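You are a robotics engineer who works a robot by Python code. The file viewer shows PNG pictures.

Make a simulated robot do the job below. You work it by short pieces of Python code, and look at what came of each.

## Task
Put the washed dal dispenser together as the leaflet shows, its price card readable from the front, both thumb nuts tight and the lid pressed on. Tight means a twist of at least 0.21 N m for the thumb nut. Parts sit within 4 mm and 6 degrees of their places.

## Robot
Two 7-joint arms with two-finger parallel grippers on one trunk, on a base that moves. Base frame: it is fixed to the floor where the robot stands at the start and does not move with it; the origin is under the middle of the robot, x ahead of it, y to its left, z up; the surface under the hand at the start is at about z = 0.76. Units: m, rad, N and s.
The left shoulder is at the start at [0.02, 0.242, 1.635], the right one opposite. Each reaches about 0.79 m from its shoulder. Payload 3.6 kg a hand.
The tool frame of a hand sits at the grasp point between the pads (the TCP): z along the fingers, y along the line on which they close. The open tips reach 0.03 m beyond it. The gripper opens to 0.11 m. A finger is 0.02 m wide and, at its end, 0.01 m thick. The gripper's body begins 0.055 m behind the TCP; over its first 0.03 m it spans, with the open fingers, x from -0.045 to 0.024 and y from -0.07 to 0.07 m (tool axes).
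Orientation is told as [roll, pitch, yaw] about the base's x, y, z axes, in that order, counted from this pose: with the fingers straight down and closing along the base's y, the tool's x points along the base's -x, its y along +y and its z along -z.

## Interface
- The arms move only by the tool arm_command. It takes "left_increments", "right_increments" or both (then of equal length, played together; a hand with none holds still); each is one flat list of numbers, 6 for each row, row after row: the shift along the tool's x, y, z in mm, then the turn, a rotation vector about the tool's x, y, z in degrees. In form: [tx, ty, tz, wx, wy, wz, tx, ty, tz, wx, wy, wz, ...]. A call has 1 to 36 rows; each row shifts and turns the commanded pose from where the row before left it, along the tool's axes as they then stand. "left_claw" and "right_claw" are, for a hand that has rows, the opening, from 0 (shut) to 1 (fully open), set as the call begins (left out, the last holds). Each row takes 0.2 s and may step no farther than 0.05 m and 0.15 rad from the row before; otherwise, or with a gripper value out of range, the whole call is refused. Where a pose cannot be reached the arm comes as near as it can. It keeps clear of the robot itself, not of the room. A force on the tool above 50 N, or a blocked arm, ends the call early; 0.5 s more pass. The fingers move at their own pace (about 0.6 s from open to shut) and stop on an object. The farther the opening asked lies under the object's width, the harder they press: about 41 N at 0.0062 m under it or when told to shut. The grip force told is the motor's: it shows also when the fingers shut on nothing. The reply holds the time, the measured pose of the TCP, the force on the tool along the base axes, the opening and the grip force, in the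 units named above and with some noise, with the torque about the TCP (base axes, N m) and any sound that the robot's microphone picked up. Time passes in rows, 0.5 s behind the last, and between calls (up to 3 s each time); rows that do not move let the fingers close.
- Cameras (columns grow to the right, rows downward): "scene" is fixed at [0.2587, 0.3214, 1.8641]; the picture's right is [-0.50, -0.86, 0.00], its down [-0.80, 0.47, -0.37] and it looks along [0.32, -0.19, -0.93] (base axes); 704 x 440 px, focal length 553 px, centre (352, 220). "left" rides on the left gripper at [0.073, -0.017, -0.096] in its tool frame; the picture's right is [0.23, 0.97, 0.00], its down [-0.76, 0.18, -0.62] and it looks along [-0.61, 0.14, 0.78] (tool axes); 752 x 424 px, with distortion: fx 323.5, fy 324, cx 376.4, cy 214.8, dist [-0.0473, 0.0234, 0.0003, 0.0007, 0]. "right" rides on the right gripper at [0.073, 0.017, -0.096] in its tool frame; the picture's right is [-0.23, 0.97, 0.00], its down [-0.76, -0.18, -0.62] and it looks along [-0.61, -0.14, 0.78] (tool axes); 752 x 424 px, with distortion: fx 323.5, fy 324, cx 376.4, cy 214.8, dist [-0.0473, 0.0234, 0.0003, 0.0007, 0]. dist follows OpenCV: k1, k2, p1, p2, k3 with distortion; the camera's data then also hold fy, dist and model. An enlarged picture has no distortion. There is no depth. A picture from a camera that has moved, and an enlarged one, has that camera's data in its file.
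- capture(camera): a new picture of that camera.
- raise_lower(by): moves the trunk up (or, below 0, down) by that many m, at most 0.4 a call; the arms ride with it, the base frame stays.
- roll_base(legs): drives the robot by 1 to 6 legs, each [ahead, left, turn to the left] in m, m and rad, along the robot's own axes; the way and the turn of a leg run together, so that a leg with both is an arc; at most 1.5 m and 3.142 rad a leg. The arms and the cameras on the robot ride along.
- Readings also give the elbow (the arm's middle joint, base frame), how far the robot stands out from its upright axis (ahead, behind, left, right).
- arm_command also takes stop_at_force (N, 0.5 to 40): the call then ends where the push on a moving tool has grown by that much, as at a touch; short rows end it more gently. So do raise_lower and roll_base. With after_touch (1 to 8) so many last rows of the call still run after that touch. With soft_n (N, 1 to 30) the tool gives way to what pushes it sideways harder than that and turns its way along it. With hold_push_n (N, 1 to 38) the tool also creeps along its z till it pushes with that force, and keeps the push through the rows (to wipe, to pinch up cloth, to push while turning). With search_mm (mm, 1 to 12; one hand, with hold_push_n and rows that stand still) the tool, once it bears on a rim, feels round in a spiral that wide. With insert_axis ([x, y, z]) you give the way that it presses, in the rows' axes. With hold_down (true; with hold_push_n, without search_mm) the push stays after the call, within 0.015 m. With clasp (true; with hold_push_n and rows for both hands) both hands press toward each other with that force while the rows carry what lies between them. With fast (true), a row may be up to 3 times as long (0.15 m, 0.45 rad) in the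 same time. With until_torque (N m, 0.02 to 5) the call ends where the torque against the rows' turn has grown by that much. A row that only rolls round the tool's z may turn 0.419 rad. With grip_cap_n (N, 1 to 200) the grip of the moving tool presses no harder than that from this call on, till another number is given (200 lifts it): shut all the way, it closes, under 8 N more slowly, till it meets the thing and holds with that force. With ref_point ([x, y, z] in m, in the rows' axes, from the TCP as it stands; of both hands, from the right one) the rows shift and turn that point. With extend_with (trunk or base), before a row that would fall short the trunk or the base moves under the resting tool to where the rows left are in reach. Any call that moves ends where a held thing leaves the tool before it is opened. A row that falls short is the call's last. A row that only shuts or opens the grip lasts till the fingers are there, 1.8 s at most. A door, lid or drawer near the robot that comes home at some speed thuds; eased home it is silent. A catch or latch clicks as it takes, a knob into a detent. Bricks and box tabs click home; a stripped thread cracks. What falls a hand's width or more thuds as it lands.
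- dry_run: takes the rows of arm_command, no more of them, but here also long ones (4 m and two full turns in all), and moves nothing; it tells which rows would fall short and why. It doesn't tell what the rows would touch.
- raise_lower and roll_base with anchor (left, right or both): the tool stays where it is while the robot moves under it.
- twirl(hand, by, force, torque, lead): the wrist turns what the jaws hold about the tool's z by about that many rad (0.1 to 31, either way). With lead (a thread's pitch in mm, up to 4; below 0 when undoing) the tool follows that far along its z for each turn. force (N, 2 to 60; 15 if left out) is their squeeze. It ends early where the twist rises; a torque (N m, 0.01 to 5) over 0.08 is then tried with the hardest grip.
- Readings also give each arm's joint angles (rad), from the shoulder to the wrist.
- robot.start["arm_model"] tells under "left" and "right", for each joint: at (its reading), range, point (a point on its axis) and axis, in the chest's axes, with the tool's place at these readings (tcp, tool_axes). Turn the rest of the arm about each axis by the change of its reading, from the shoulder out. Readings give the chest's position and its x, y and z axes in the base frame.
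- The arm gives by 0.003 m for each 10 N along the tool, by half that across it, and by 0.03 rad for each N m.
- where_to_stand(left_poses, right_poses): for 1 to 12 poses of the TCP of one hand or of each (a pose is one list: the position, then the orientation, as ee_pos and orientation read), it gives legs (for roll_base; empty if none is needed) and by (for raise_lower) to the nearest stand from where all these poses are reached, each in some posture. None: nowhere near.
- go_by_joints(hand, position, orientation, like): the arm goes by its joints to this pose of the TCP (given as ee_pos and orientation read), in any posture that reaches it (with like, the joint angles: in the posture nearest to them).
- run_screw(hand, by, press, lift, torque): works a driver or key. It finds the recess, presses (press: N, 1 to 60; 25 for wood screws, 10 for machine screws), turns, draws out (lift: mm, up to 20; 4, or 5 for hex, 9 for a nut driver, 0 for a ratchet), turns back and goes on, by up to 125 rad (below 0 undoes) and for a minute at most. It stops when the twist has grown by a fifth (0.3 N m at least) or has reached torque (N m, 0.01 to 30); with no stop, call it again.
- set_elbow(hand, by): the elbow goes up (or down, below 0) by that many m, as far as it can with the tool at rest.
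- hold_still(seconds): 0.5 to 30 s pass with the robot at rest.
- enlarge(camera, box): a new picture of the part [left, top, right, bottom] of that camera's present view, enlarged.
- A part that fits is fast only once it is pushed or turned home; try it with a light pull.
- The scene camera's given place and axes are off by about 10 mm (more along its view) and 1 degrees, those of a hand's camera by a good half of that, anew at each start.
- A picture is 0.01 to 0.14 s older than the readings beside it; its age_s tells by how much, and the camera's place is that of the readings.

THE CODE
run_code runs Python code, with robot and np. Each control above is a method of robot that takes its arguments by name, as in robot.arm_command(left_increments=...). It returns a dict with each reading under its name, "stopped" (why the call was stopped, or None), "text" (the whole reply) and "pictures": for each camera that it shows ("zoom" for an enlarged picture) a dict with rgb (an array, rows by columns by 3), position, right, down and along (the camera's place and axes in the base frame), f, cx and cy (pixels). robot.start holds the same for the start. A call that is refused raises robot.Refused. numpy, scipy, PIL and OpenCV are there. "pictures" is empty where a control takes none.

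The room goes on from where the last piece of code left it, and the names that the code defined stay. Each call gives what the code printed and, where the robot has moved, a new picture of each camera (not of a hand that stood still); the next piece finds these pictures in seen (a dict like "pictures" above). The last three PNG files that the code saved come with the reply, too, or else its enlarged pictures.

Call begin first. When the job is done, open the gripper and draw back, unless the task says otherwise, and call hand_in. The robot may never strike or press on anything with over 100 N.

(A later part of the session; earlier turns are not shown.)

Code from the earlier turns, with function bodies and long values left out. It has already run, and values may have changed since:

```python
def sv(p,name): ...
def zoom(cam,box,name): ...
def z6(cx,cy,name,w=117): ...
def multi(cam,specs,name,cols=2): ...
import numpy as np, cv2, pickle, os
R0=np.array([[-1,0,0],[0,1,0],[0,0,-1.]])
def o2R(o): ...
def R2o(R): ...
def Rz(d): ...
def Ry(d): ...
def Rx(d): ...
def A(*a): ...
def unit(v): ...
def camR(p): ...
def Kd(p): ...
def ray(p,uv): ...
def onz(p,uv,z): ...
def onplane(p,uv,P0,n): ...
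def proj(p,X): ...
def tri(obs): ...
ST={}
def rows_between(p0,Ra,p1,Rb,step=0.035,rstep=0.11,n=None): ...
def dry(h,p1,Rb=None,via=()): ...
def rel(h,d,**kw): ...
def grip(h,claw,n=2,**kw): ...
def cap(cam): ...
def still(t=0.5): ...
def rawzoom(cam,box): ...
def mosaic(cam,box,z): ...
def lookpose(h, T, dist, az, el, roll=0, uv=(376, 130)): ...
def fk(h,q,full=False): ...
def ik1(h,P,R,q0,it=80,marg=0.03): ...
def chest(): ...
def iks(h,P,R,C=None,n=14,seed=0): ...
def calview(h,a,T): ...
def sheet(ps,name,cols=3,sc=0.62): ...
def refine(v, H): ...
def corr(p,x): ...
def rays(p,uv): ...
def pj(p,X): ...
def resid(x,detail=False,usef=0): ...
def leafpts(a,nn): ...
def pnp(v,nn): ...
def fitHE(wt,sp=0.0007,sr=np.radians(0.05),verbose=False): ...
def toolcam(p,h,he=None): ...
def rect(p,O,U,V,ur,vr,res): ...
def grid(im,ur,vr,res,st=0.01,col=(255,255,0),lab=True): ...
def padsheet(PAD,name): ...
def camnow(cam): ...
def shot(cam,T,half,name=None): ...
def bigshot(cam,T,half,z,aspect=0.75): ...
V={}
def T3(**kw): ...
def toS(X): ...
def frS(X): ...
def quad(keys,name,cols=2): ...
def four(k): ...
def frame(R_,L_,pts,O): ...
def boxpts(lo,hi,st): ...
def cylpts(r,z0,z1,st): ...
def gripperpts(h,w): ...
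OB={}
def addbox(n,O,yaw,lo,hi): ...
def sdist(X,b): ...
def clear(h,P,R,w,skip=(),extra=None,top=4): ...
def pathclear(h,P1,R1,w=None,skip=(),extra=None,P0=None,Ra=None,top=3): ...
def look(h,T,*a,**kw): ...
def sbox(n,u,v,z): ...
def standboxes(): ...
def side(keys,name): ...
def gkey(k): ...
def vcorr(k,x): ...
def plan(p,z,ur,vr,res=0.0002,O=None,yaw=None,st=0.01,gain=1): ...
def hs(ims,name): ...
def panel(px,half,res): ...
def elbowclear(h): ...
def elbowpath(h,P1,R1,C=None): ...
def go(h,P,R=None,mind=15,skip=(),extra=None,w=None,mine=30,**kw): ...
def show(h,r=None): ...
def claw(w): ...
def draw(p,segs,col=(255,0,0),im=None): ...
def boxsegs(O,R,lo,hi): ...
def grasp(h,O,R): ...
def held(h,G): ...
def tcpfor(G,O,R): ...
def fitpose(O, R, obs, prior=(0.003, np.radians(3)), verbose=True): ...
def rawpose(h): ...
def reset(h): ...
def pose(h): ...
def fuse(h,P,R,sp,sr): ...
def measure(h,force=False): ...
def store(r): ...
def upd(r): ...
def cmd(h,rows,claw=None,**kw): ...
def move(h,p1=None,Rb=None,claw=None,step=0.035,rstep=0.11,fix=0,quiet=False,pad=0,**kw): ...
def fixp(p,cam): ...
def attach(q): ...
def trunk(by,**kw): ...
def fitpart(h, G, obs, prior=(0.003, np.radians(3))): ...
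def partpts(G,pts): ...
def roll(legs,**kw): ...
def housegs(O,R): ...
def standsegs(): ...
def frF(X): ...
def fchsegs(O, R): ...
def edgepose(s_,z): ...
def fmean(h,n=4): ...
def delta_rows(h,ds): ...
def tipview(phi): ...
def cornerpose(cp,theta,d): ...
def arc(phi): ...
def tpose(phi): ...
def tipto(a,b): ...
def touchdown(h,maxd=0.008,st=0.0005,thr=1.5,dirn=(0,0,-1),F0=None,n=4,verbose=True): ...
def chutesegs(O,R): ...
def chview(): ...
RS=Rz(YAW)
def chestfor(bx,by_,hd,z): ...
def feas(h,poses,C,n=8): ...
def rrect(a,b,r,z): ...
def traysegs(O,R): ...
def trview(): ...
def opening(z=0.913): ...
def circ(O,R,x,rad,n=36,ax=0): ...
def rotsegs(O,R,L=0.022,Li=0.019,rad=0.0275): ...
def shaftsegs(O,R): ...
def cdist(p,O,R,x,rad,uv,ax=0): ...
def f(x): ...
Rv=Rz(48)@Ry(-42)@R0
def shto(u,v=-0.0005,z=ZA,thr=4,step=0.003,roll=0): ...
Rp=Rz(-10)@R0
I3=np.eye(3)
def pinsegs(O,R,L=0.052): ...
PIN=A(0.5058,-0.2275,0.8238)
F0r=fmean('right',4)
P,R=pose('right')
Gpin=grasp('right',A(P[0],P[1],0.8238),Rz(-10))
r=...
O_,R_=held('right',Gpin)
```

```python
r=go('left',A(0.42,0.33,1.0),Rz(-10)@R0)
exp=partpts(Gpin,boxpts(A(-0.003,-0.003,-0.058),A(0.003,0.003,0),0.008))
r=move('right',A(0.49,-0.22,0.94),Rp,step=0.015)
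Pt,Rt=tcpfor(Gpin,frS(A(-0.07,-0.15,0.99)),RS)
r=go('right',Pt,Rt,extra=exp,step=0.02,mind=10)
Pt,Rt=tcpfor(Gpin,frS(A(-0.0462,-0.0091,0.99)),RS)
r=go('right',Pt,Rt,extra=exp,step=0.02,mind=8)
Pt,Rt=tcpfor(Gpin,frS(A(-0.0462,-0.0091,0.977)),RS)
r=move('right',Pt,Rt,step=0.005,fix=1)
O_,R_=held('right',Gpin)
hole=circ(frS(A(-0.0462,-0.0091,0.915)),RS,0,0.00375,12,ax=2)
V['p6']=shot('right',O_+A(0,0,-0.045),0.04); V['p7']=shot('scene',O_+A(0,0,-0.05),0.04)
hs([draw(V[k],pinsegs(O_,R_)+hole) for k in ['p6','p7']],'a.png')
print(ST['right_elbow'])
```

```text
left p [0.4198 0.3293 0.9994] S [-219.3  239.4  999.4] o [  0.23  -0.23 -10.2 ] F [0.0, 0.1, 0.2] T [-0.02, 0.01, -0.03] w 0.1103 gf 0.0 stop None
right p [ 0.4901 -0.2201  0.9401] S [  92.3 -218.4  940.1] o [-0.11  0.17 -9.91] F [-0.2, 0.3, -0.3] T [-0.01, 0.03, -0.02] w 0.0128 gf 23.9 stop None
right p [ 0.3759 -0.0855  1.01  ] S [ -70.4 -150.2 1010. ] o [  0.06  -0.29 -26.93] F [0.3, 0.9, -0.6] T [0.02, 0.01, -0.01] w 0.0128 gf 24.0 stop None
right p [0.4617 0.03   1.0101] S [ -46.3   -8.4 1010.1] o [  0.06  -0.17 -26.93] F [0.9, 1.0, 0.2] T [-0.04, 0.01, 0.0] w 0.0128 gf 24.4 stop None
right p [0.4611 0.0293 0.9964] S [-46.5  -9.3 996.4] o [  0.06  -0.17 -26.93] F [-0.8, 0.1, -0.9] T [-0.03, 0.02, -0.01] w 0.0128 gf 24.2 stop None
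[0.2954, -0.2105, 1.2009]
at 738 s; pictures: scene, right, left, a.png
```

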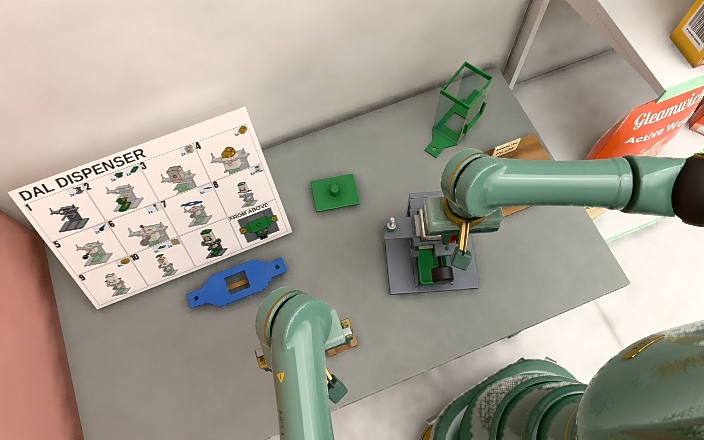

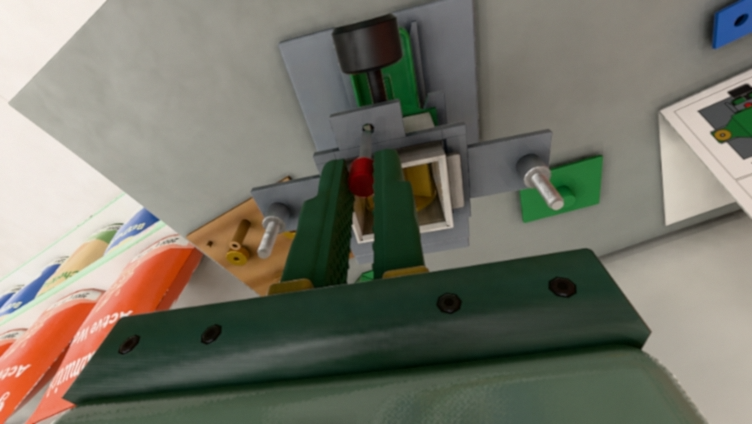

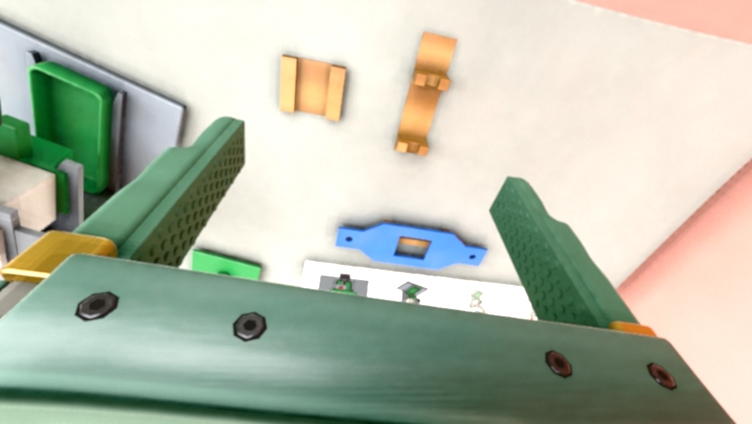

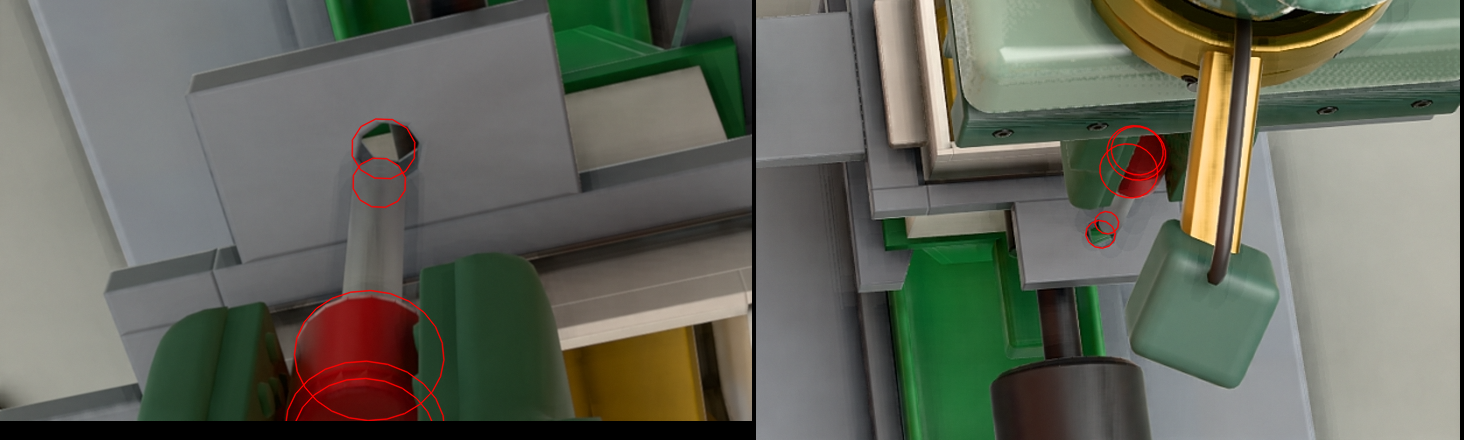

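```python
F0r=fmean('right',5)
def pinto(z,u=-0.0462,v=-0.0089,thr=3):
    Pt,Rt=tcpfor(Gpin,frS(A(u,v,z)),RS)
    r=move('right',Pt,Rt,step=0.002,stop_at_force=thr,quiet=True)
    F=fmean('right',4)-F0r
    print('top',(toS(held('right',Gpin)[0])*1000).round(1),'F',(F@RS).round(1),r['stopped'])
    return r,F
for z in (0.965,0.952,0.942,0.933):
    r,F=pinto(z)
    if r['stopped'] or np.linalg.norm(F)>2.5: break
O_,R_=held('right',Gpin)
V['p6']=shot('right',O_+A(0,0,-0.02),0.04); V['p7']=shot('left',frS(A(-0.046,0,0.9)),0.06)
hs([V[k]['rgb'] for k in ['p6','p7']],'a.png')
```

```text
top [-46.2  -8.8 964.9] F [ 1.4  0.1 -0.4] None
top [-46.2  -8.9 952. ] F [ 0.5  0.9 -0.4] None
top [-45.9  -8.9 942. ] F [2.3 1.7 0.3] None
at 748 s; pictures: scene, right, a.png
```

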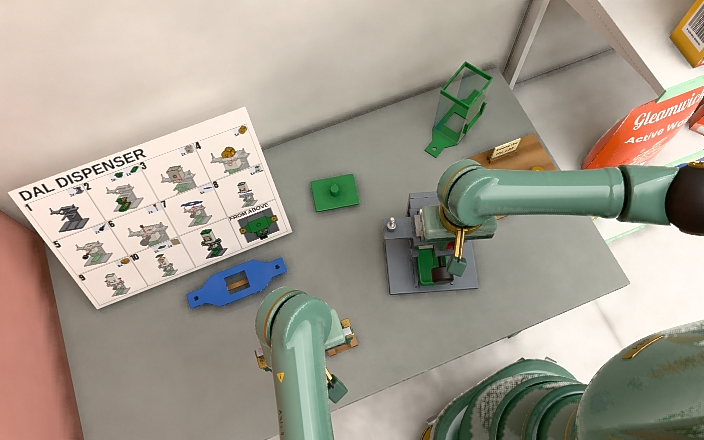

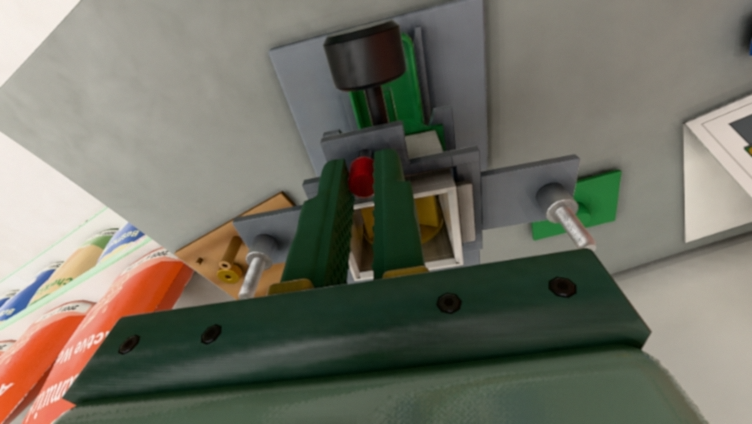

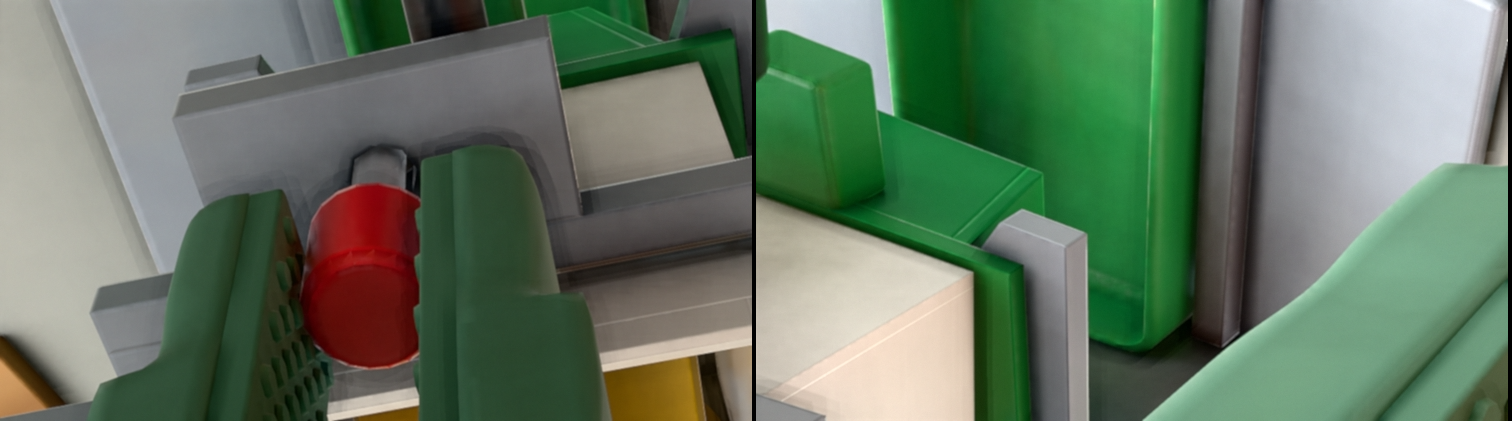

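```python
r,F=pinto(0.941,u=-0.0454,v=-0.0083)
r,F=pinto(0.932,u=-0.0454,v=-0.0083)
if not r['stopped']:
    d,F=touchdown('right',maxd=0.007,st=0.0007,thr=1.5,F0=F0r)
O_,R_=held('right',Gpin); print(toS(O_))
V['p6']=shot('right',O_+A(0,0,-0.02),0.04,'a.png')
```

```text
top [-45.5  -8.4 941. ] F [ 2.5  0.4 -0.3] None
top [-45.6  -8.5 932. ] F [ 2.6 -0.8  0.5] None
0.7:[ 2.4 -0.7  0.1] 1.4:[ 2.5 -1.   0.5] 2.1:[ 2.7 -0.8  0.2] 2.8:[ 2.5 -0.9  0.5] 3.5:[ 3.  -1.   0.5] 4.2:[3.1 0.7 0.7] 4.9:[ 2.9 -0.2  0.5] 5.6:[ 2.8 -1.9  4. ]
right p [0.4618 0.0299 0.9464] S [-46.1  -8.5 946.4] o [ -0.23  -0.17 -26.81] F [0.5, -3.7, 4.6] T [-0.05, -0.02, -0.03] w 0.0128 gf 24.2 stop None
[-0.0461 -0.0085  0.9268]
at 760 s; pictures: scene, right, a.png
```

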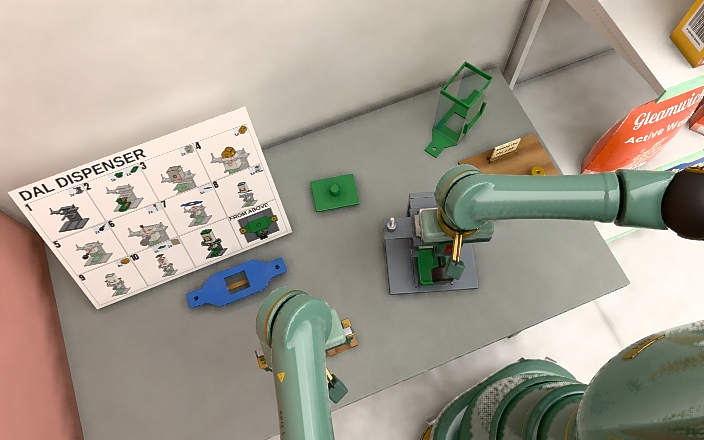

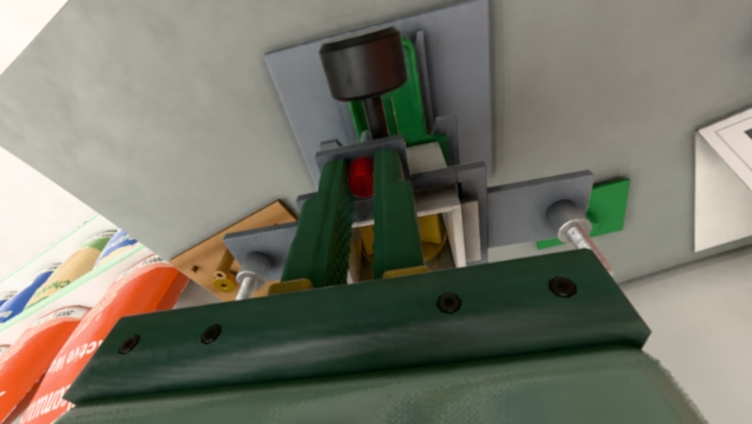

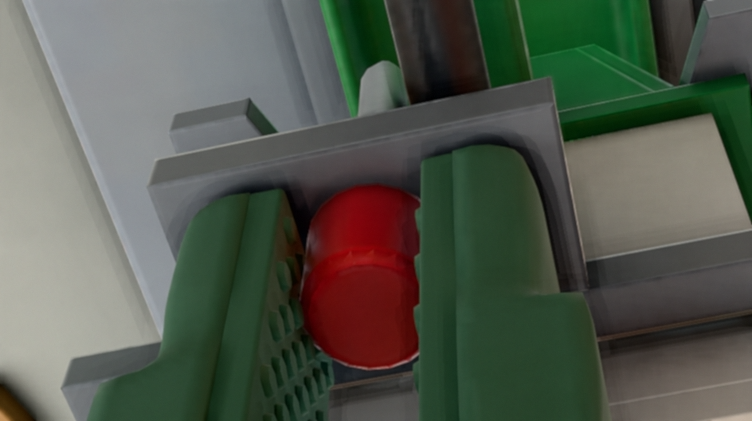

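```python
r=cmd('right',delta_rows('right',[A(0,0,0.0006)+RS[:,0]*0.0004])+[[0]*6]*2)
r=grip('right',claw(0.026),4)
P,R=pose('right')
r=move('right',P+A(0,0,0.03)-RS[:,0]*0.002,R,step=0.006,stop_at_force=3)
r=move('right',P+A(0,0,0.06)-RS[:,0]*0.02,R,step=0.02)
sbox('s_pin',(-53,-39),(-16,-2),(915,928))
r=go('right',frS(A(-0.08,-0.15,1.0)),Rz(20)@Ry(-15)@R0,claw=1.0)
r=go('right',A(0.385,-0.10,0.905),Rv)
V['k9']=shot('right',frS(A(-0.04,0,0.895)),0.07); V['k10']=shot('scene',frS(A(-0.035,0,0.91)),0.08)
hs([V[k]['rgb'] for k in ['k9','k10']],'a.png')
```

```text
right p [0.4624 0.0296 0.9473] S [-45.5  -8.4 947.3] o [ -0.11  -0.17 -26.81] F [0.8, -0.5, 0.2] T [0.0, -0.01, 0.03] w 0.0266 gf 0.0 stop None
   > right_mean force: [0.71, -0.41, 0.08]
right p [0.4607 0.0305 0.9774] S [-47.4  -8.4 977.4] o [ -0.11  -0.11 -26.81] F [-0.2, 0.2, -1.0] T [-0.03, 0.01, 0.01] w 0.0266 gf 0.0 stop None
right p [0.4446 0.0388 1.0075] S [ -65.5   -8.3 1007.5] o [ -0.11  -0.11 -26.81] F [1.1, 0.3, -0.4] T [-0.02, -0.02, -0.03] w 0.0266 gf 0.1 stop None
right p [ 0.3669 -0.0799  0.9993] S [ -81.  -149.4  999.3] o [  0.11 -14.9   20.11] F [-1.1, -0.9, 0.3] T [-0.03, -0.01, 0.0] w 0.1095 gf 0.0 stop None
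right p [ 0.3847 -0.1007  0.9045] S [ -55.7 -159.8  904.5] o [  0.06 -42.    47.67] F [0.0, -0.3, 0.5] T [0.03, -0.02, -0.01] w 0.1095 gf 0.1 stop None
at 769 s; pictures: scene, right, a.png
```

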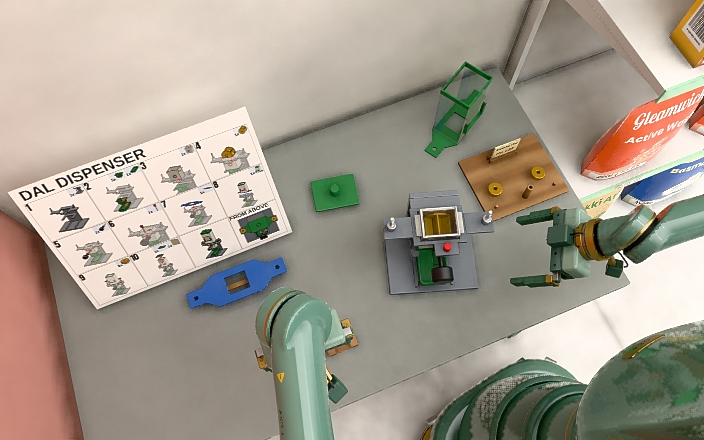

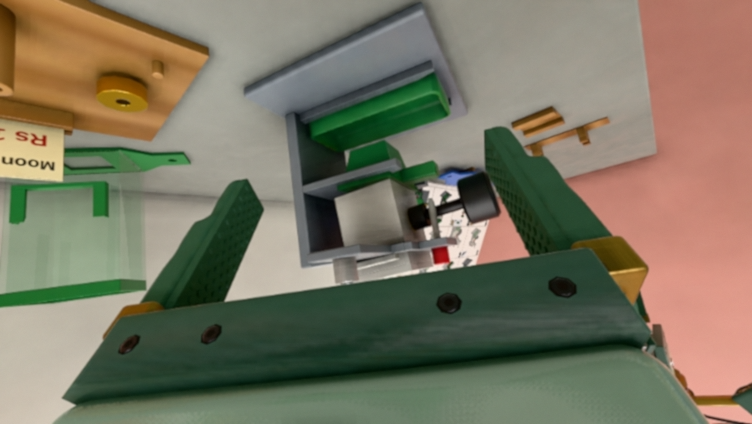

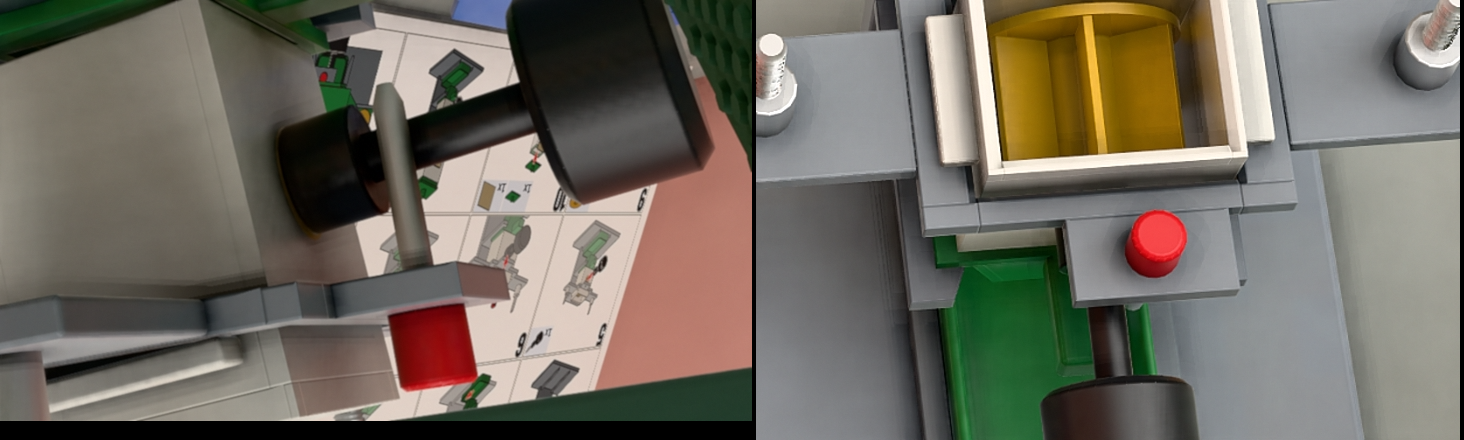

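```python
print(ST['stands out'],ST['robot x, y, heading'],ST['trunk travel left (down, up)'],ST['chest position'])
PL=A(0.64,0.39,0.775)
Rl=Rz(-9)@Ry(-20)@R0
r=go('left',A(0.56,0.385,0.90),Rl); still(0.5)
V['q1']=bigshot('left',PL,0.125,3,aspect=0.45); sv(V['q1'],'q1.png')
sv(rawzoom('scene',[150,190,215,240]),'l7.png')
sv(rawzoom('scene',[195,165,290,250]),'l8.png')
```

```text
[0.443, 0.301, 0.539, 0.463] [0.0365, -0.0461, -0.003] [-0.509, 0.254] [0.0414, -0.0429, 1.3957]
left p [0.56   0.3849 0.9014] S [-119.5  352.5  901.4] o [ -0.29 -19.94  -8.71] F [-0.3, 1.0, 0.3] T [-0.01, 0.01, 0.04] w 0.1103 gf 0.1 stop None
at 771 s; pictures: scene, left, q1.png, l7.png, l8.png
```

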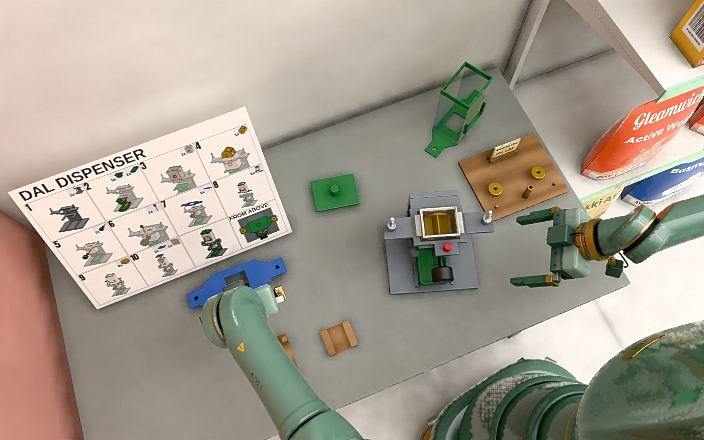

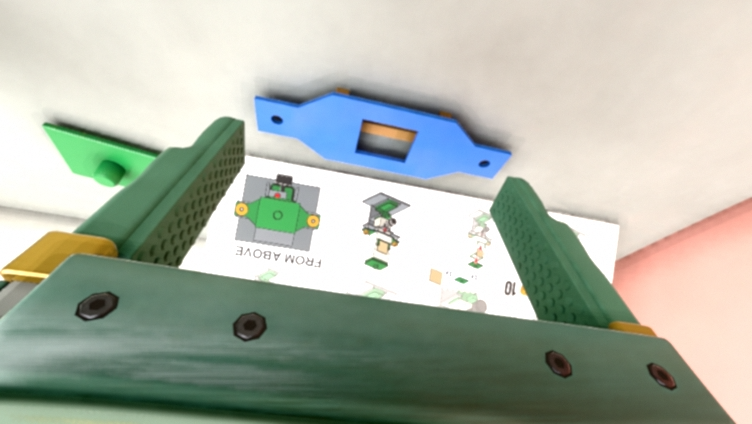

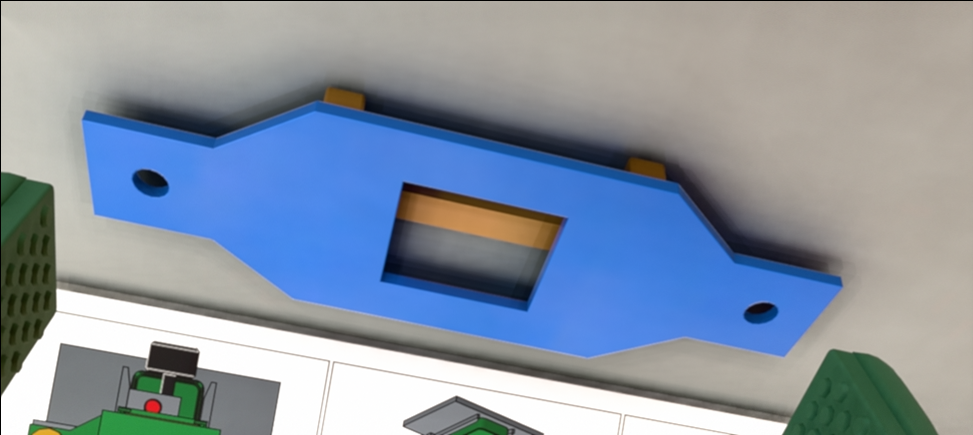

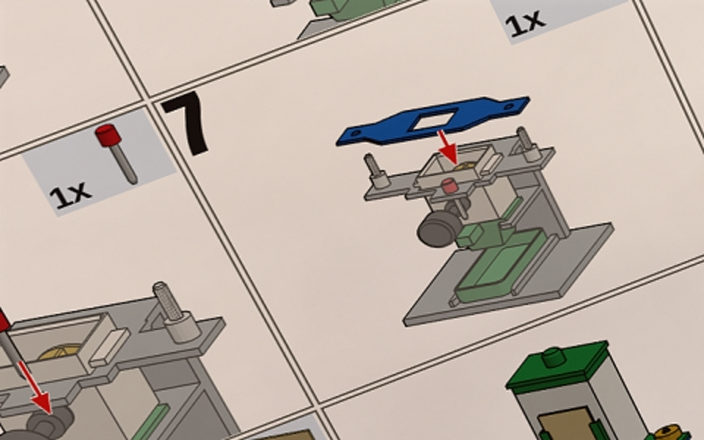

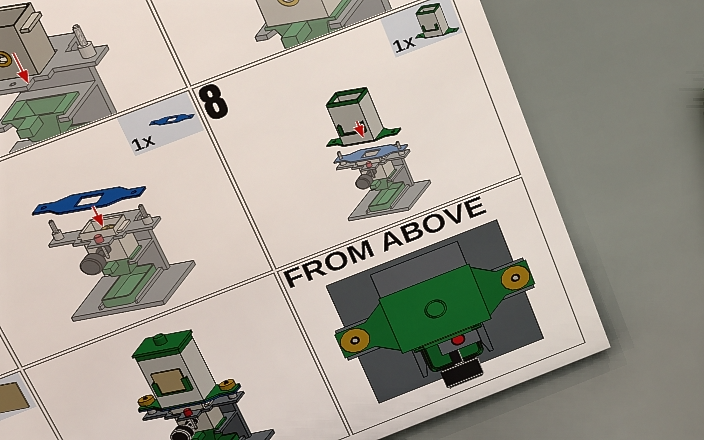

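```python
Rl2=Rz(-9)@Ry(-22)@R0
print(dry('left',A(0.635,0.36,0.90),Rl2))
r=go('left',A(0.635,0.36,0.90),Rl2); still(0.5)
V['q2']=bigshot('left',PL,0.125,3,aspect=0.5); sv(V['q2'],'q2.png')
V['q3']=shot('scene',PL,0.13)
LID=A(0.715,0.115,0.775)
print(ST['left_elbow'])
```

```text
left hand would fall short: row 1 (row 1: the arm is stretched; short by 0.026 m and 0.017 rad; the last pose is in reach with the trunk moved by -0.15 m; with extend_with the robot looks for a place from which the rows are in reach)
Traceback (most recent call last):
  File "code151", line 3, in <module>
    r=go('left',A(0.635,0.36,0.90),Rl2); still(0.5)
  File "code40", line 19, in go
    if 'every row' not in t: raise RuntimeError(t)
                             ^^^^^^^^^^^^^^^^^^^^^
RuntimeError: left hand would fall short: row 1 (row 1: the arm is stretched; short by 0.026 m and 0.017 rad; the last pose is in reach with the trunk moved by -0.15 m; with extend_with the robot looks for a place from which the rows are in reach)
at 771 s; pictures: scene
```

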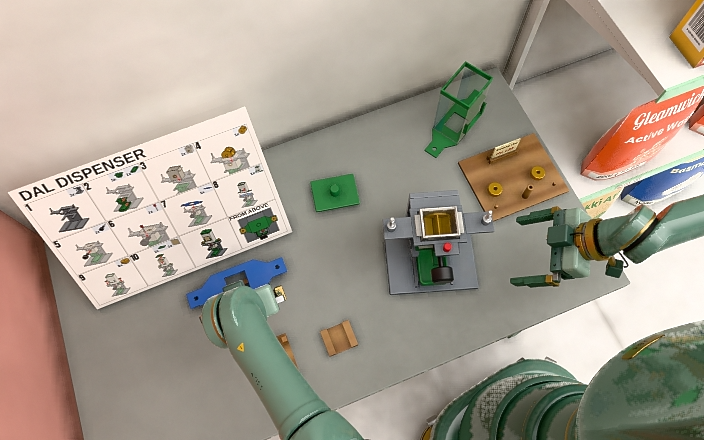

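```python
for n in ['table','tleg','tleg2','lshelf','shelf','leaflet','leaflet2','backwall','sidewall','plate','lid','hopper','board']: print(n,OB[n])
for z in (1.2,1.25,1.3,1.4,1.5): print(z,chestfor(0.036,-0.046,0,z))
Rg=Rz(81)@R0
print(robot.where_to_stand(left_poses=[[0.64,0.39,0.80]+list(R2o(Rg)),[0.64,0.39,0.9]+list(R2o(Rg))]))
p=robot.capture(camera='scene')['pictures']['scene']
sv(rawzoom('scene',[400,270,704,440]),'a.png')
```

```text
table (array([ 0.236, -0.3  ,  0.   ]), -8.3, array([ 0.  , -0.01,  0.68]), array([0.6 , 1.05, 0.76]))
tleg (array([0.455, 0.729, 0.   ]), -8.3, array([-0.03, -0.03,  0.  ]), array([0.03, 0.03, 0.7 ]))
tleg2 (array([ 0.295, -0.24 ,  0.   ]), -8.3, array([-0.03, -0.03,  0.  ]), array([0.03, 0.03, 0.7 ]))
lshelf (array([-0.006,  0.459,  0.   ]), -8.3, array([-1.5,  0. ,  0. ]), array([0. , 0.4, 1.9]))
shelf (array([ 0.43 , -0.375,  0.   ]), -8.3, array([ 0., -1.,  0.]), array([0.6, 0. , 1.8]))
leaflet (array([0.69, 0.24, 0.  ]), -8.3, array([ 0.  , -0.01,  0.76]), array([0.2 , 0.42, 0.86]))
leaflet2 (array([0.69, 0.24, 0.  ]), -8.3, array([ 0.05, -0.01,  0.76]), array([0.2 , 0.42, 1.  ]))
backwall (array([ 0.83, -0.36,  0.  ]), -8.3, array([ 0., -1.,  0.]), array([0.3, 1.5, 2. ]))
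sidewall (array([0.4, 0.8, 0. ]), -8.3, array([-1.,  0.,  0.]), array([1. , 0.3, 2. ]))
plate (array([0.64, 0.39, 0.  ]), -9, array([-0.04, -0.1 ,  0.76]), array([0.04 , 0.1  , 0.785]))
lid (array([0.715, 0.115, 0.   ]), -20, array([-0.04 , -0.055,  0.76 ]), array([0.04 , 0.055, 0.795]))
hopper (array([ 0.7346, -0.2088,  0.9088]), np.float64(21.021133851777773), array([-0.042, -0.046, -0.149]), array([0.035, 0.046, 0.   ]))
board (array([ 0.5554, -0.2259,  0.785 ]), -8, array([-0.075, -0.095, -0.025]), array([0.075, 0.095, 0.045]))
1.2 (array([ 0.0848, -0.046 ,  1.2   ]), array([[ 0.9901,  0.    ,  0.1404],
       [ 0.    ,  1.    ,  0.    ],
       [-0.1404,  0.    ,  0.9901]]))
1.25 (array([ 0.0717, -0.046 ,  1.25  ]), array([[ 0.9947,  0.    ,  0.1028],
       [ 0.    ,  1.    ,  0.    ],
       [-0.1028,  0.    ,  0.9947]]))
1.3 (array([ 0.0604, -0.046 ,  1.3   ]), array([[ 0.9976,  0.    ,  0.0691],
       [ 0.    ,  1.    ,  0.    ],
       [-0.0691,  0.    ,  0.9976]]))
1.4 (array([ 0.0462, -0.046 ,  1.4   ]), array([[ 0.9997,  0.    ,  0.0246],
       [ 0.    ,  1.    ,  0.    ],
       [-0.0246,  0.    ,  0.9997]]))
1.5 (array([ 0.0396, -0.046 ,  1.5   ]), array([[ 1.    ,  0.    ,  0.0066],
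       [ 0.    ,  1.    ,  0.    ],
       [-0.0066,  0.    ,  1.    ]]))
{'stopped': None, 'text': 'legs: [[0.075, 0.0, 0.0]]\nby: -0.3', 'legs': [[0.075, 0.0, 0.0]], 'by': -0.3, 'pictures': {}}
at 771 s; pictures: scene, a.png
```

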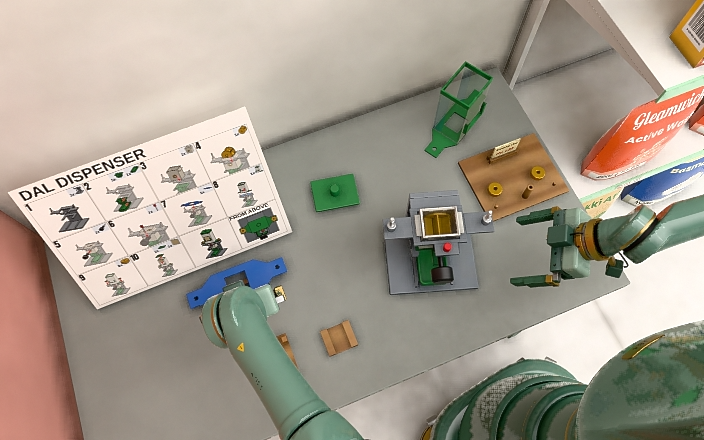

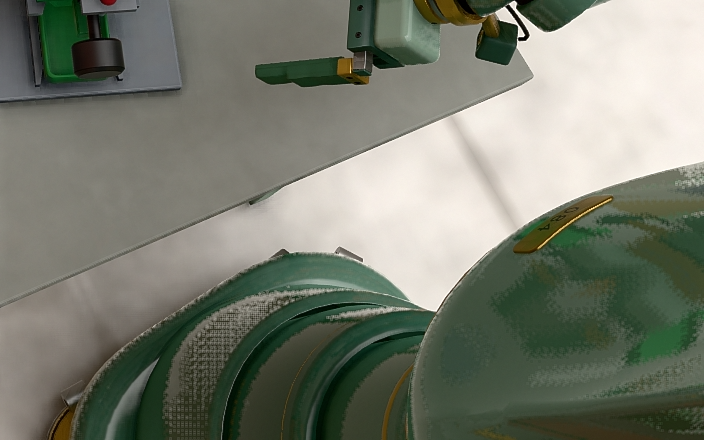

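```python
Rb_=Rz(-100)@Ry(5)@R0
for P in [A(0.25,0.25,1.0),A(0.28,0.25,1.0)]:
    print(dry('left',P,Rb_,via=[(A(0.4,0.3,1.0),Rz(-30)@R0)]),elbowpath('left',P,Rb_))
Rb2=Rz(110)@R0
for P in [A(0.25,-0.25,1.0),A(0.28,-0.22,1.0)]:
    print(dry('right',P,Rb2),elbowpath('right',P,Rb2))
```

```text
every row is in reach ((31, 'lshelf', 1.0), array([0.0743, 0.4629, 1.2275]))
every row is in reach ((49, 'lshelf', 1.0), array([0.0918, 0.4544, 1.217 ]))
every row is in reach ((107, 'shelf', 1.0), array([ 0.2531, -0.5149,  1.3066]))
every row is in reach ((79, 'shelf', 1.0), array([ 0.2857, -0.484 ,  1.3086]))
at 771 s; pictures: scene
```

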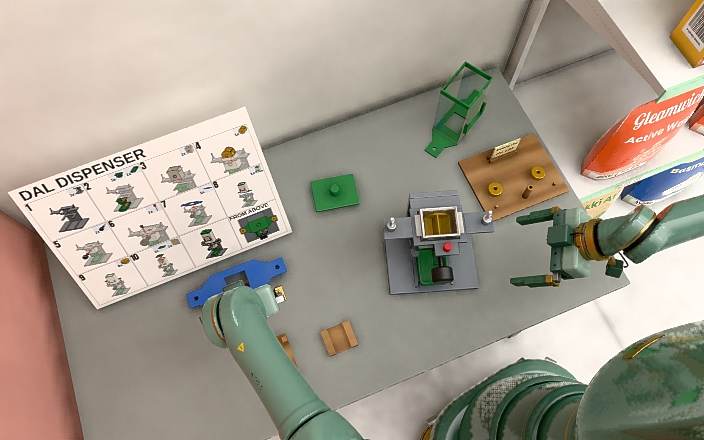

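```python
r=go('right',A(0.33,-0.17,1.0),Rz(60)@Ry(-20)@R0)
r=go('right',A(0.24,-0.24,1.02),Rz(92)@Ry(0)@R0); still(0.5)
V['base1']=fixp(rawzoom('right',[0,0,752,424]),'right')
im=V['base1']
bx,by_=0.0365,-0.0461
segs=[]
for z,rad in [(0.0,0.3),(0.76,0.15)]: segs+=circ(A(bx,by_,z),I3,0,rad,48,ax=2)
sv({'rgb':draw(im,segs)},'a.png')
```

```text
right p [ 0.3308 -0.1699  0.9992] S [ -72.4 -245.9  999.2] o [  0.06 -20.23  59.76] F [-0.3, -0.1, 0.4] T [-0.02, -0.02, 0.02] w 0.1095 gf 0.0 stop None
right p [ 0.2401 -0.2399  1.0207] S [-121.5 -349.4 1020.7] o [ 0.    0.06 92.59] F [0.7, -0.3, -0.5] T [-0.02, 0.01, -0.01] w 0.1095 gf 0.1 stop None
at 775 s; pictures: scene, right, a.png
```

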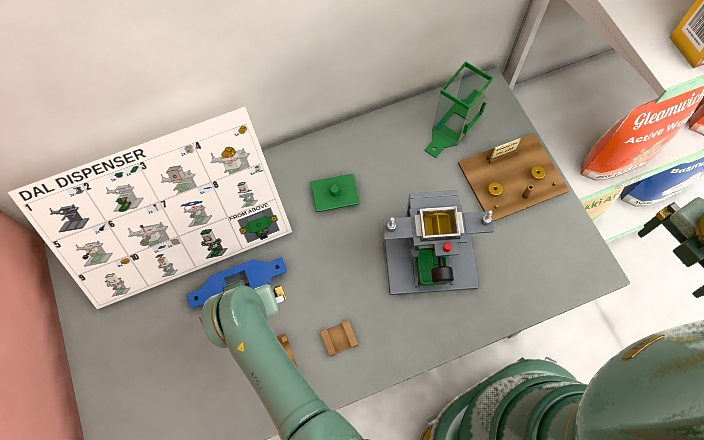

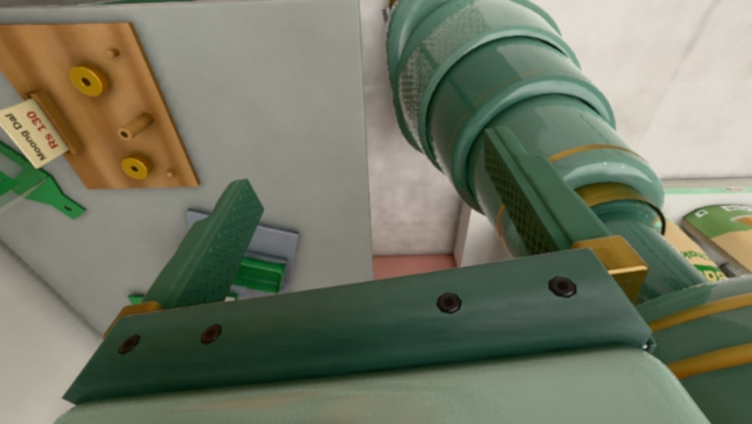

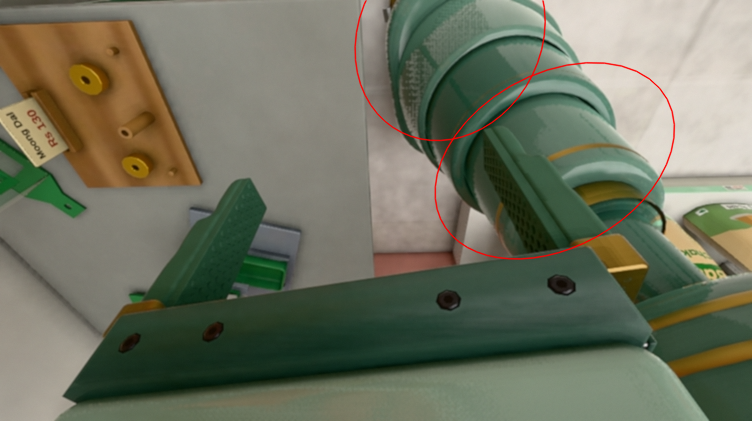

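```python
r=go('right',A(0.29,-0.23,1.05),Rz(30)@Ry(-15)@R0)
r=go('left',A(0.38,0.27,1.03),Rz(0)@R0)
print(ST['left_elbow'],ST['right_elbow'])
for z in (1.30,1.34,1.38):
    C=chestfor(0.11,0.04,np.radians(-12),z)
    print(z,C[0],C[1][:,0],feas('left',[(A(0.64,0.39,0.795),Rz(81)@R0),(A(0.64,0.39,0.9),Rz(81)@R0),(frS(A(0,0.01,1.0)),Rz(63)@R0)],C))
```

```text
right p [ 0.2899 -0.2305  1.0497] S [ -81.4 -318.4 1049.7] o [  0.34 -14.95  29.51] F [0.2, 0.9, 0.9] T [-0.04, 0.03, 0.01] w 0.1095 gf 0.1 stop None
left p [0.3806 0.2708 1.0302] S [-227.7  169.4 1030.2] o [ 0.06 -0.29 -0.06] F [-0.1, -0.5, -0.4] T [0.02, 0.0, -0.04] w 0.1103 gf 0.1 stop None
[0.1382, 0.4167, 1.1856] [0.2094, -0.536, 1.2853]
1.3 [0.1344 0.0399 1.3   ] [ 0.9976 -0.0036 -0.0691] [np.float64(0.61), np.float64(0.78), np.float64(0.03)]
1.34 [0.1283 0.0399 1.34  ] [ 0.9988 -0.0037 -0.0482] [None, np.float64(0.8), np.float64(0.03)]
1.38 [0.1224 0.04   1.38  ] [ 0.9995 -0.0037 -0.0303] [None, np.float64(0.64), np.float64(0.11)]
at 779 s; pictures: scene, right, left
```

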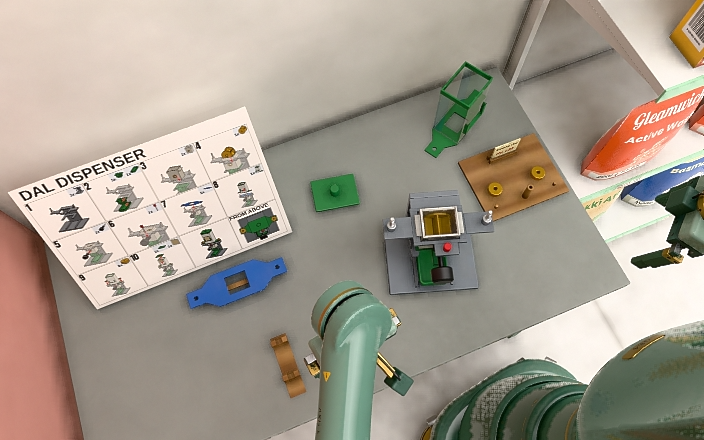

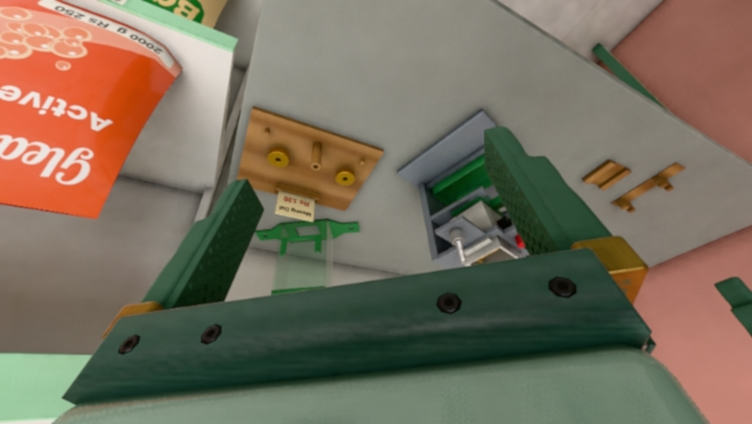

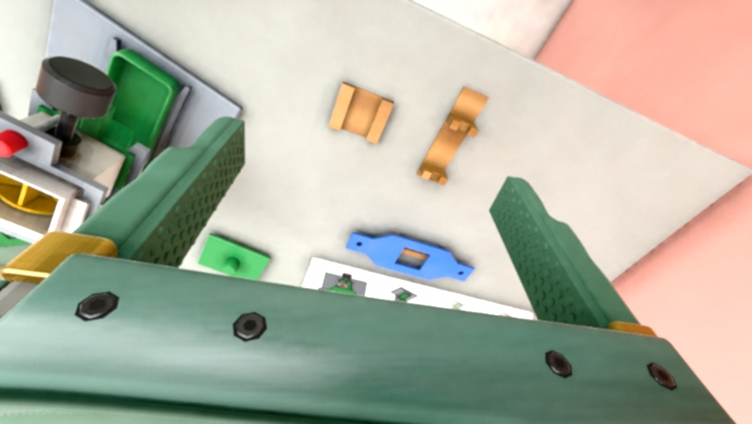

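```python
for z in (1.32,1.36,1.42,1.48):
    C=chestfor(0.11,0.04,-12,z)
    print(z,feas('left',[(A(0.64,0.39,0.795),Rz(81)@R0),(A(0.64,0.39,0.9),Rz(81)@R0),(frS(A(0,0.01,1.0)),Rz(63)@R0),(frS(A(0,0.01,0.95)),Rz(63)@R0)],C),
      feas('left',[(A(0.64,0.39,0.795),Rz(-99)@R0),(A(0.64,0.39,0.9),Rz(-99)@R0),(frS(A(0,0.01,1.0)),Rz(-117)@R0),(frS(A(0,0.01,0.95)),Rz(-117)@R0)],C))
print(ST['left_joint angles'],ST["left joints allow a turn about the tool's z of"])
print([ (j['range']) for j in robot.start['arm_model']['left']['joints']] if 'joints' in robot.start['arm_model']['left'] else robot.start['arm_model']['left'].keys())
```

```text
1.32 [np.float64(0.87), np.float64(0.83), np.float64(0.03), np.float64(0.07)] [np.float64(0.87), np.float64(1.18), np.float64(0.66), np.float64(0.77)]
1.36 [np.float64(0.5), np.float64(0.87), np.float64(0.06), np.float64(0.11)] [np.float64(0.5), np.float64(1.12), np.float64(0.77), np.float64(0.75)]
1.42 [None, np.float64(0.8), np.float64(0.11), np.float64(0.29)] [None, np.float64(0.8), np.float64(0.74), np.float64(0.7)]
1.48 [None, None, np.float64(0.34), np.float64(0.43)] [None, None, np.float64(0.69), np.float64(0.62)]
[0.232, 0.82, -0.421, 2.016, 1.621, -2.196, 1.393] [4.363, -1.571]
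dict_keys(['at', 'range', 'point', 'axis', 'slides', 'tcp', 'tool_axes'])
at 779 s; pictures: none, as the robot has not moved
```

```python
r=roll([[0.073,0.086,0.0],[0,0,np.radians(-12)]])
print(ST['robot x, y, heading'],ST['chest position'],r['stopped'])
show('left'); show('right'); print(elbowclear('left'),elbowclear('right'))
```

```text
base [0.1068, 0.036, -0.215] stands out [0.399, 0.308, 0.541, 0.557] chest [0.1158, 0.0405, 1.3967] L [0.5123, 0.2743, 1.0313] [0.3019, 0.4718, 1.1858] (214, 'lshelf') R [0.3175, -0.1959, 1.0498] [0.1756, -0.4777, 1.2877] (158, 'shelf') None
[0.1068, 0.036, -0.215] [0.1158, 0.0405, 1.3967] None
left p [0.5123 0.2743 1.0313] S [-111.9  232.3 1031.3] o [ -0.11   0.   -12.38] F [0.0, 0.7, -0.1] T [0.01, -0.03, 0.01] w 0.1103 gf 0.0 stop None
right p [ 0.3175 -0.1959  1.0498] S [ -72.5 -275.1 1049.8] o [  0.23 -15.01  17.48] F [0.0, 0.6, 0.4] T [0.01, 0.01, 0.0] w 0.1095 gf 0.1 stop None
(214, 'lshelf') (158, 'shelf')
at 782 s; pictures: scene, right, left
```

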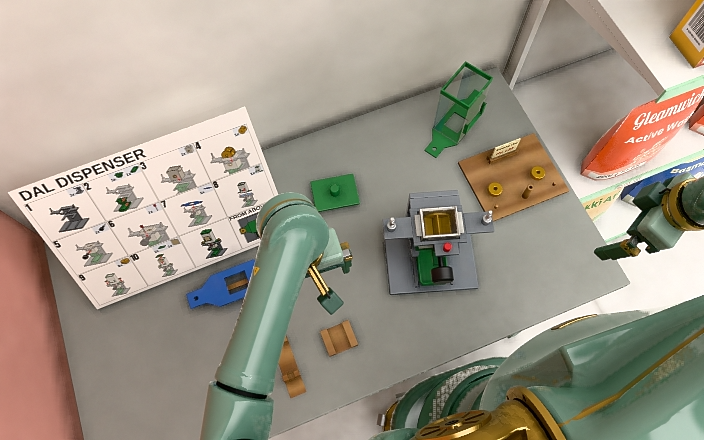

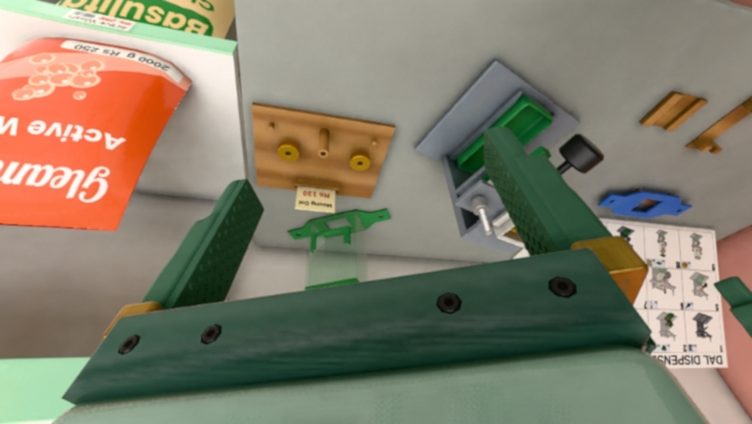

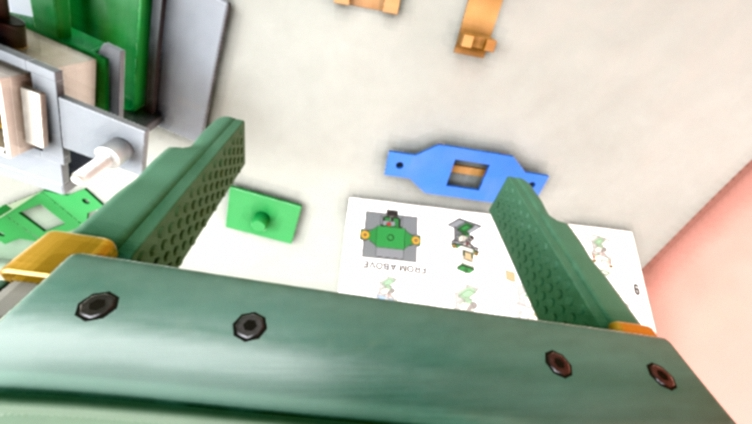

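```python
r=trunk(-0.06)
r=go('left',A(0.635,0.375,0.93),Rz(-9)@R0); still(0.5)
V['q2']=bigshot('left',PL,0.125,3,aspect=0.5); sv(V['q2'],'q2.png')
r=go('left',A(0.635,0.42,0.93),Rz(-99)@R0); still(0.5)
V['q4']=bigshot('left',PL,0.09,3,aspect=1.0); sv(V['q4'],'q4.png')
```

```text
trunk [0.1213, 0.038, 1.3355] L [0.5132, 0.2732, 0.9701] [0.3484, 0.5084, 1.199] (218, 's_stud1') R [0.3174, -0.1962, 0.9909] [0.1494, -0.4738, 1.1879] (167, 'shelf') None
left p [0.635  0.3757 0.93  ] S [-48.5 378.3 930. ] o [ 0.06  0.23 -9.34] F [0.0, 0.0, -0.3] T [-0.01, -0.01, 0.0] w 0.1103 gf 0.1 stop None
left p [0.6351 0.42   0.9299] S [-68.5 417.8 929.9] o [ -0.06  -0.11 -98.84] F [-0.7, 0.1, 0.0] T [-0.03, -0.02, -0.01] w 0.1103 gf 0.0 stop None
at 789 s; pictures: scene, right, left, q2.png, q4.png
```

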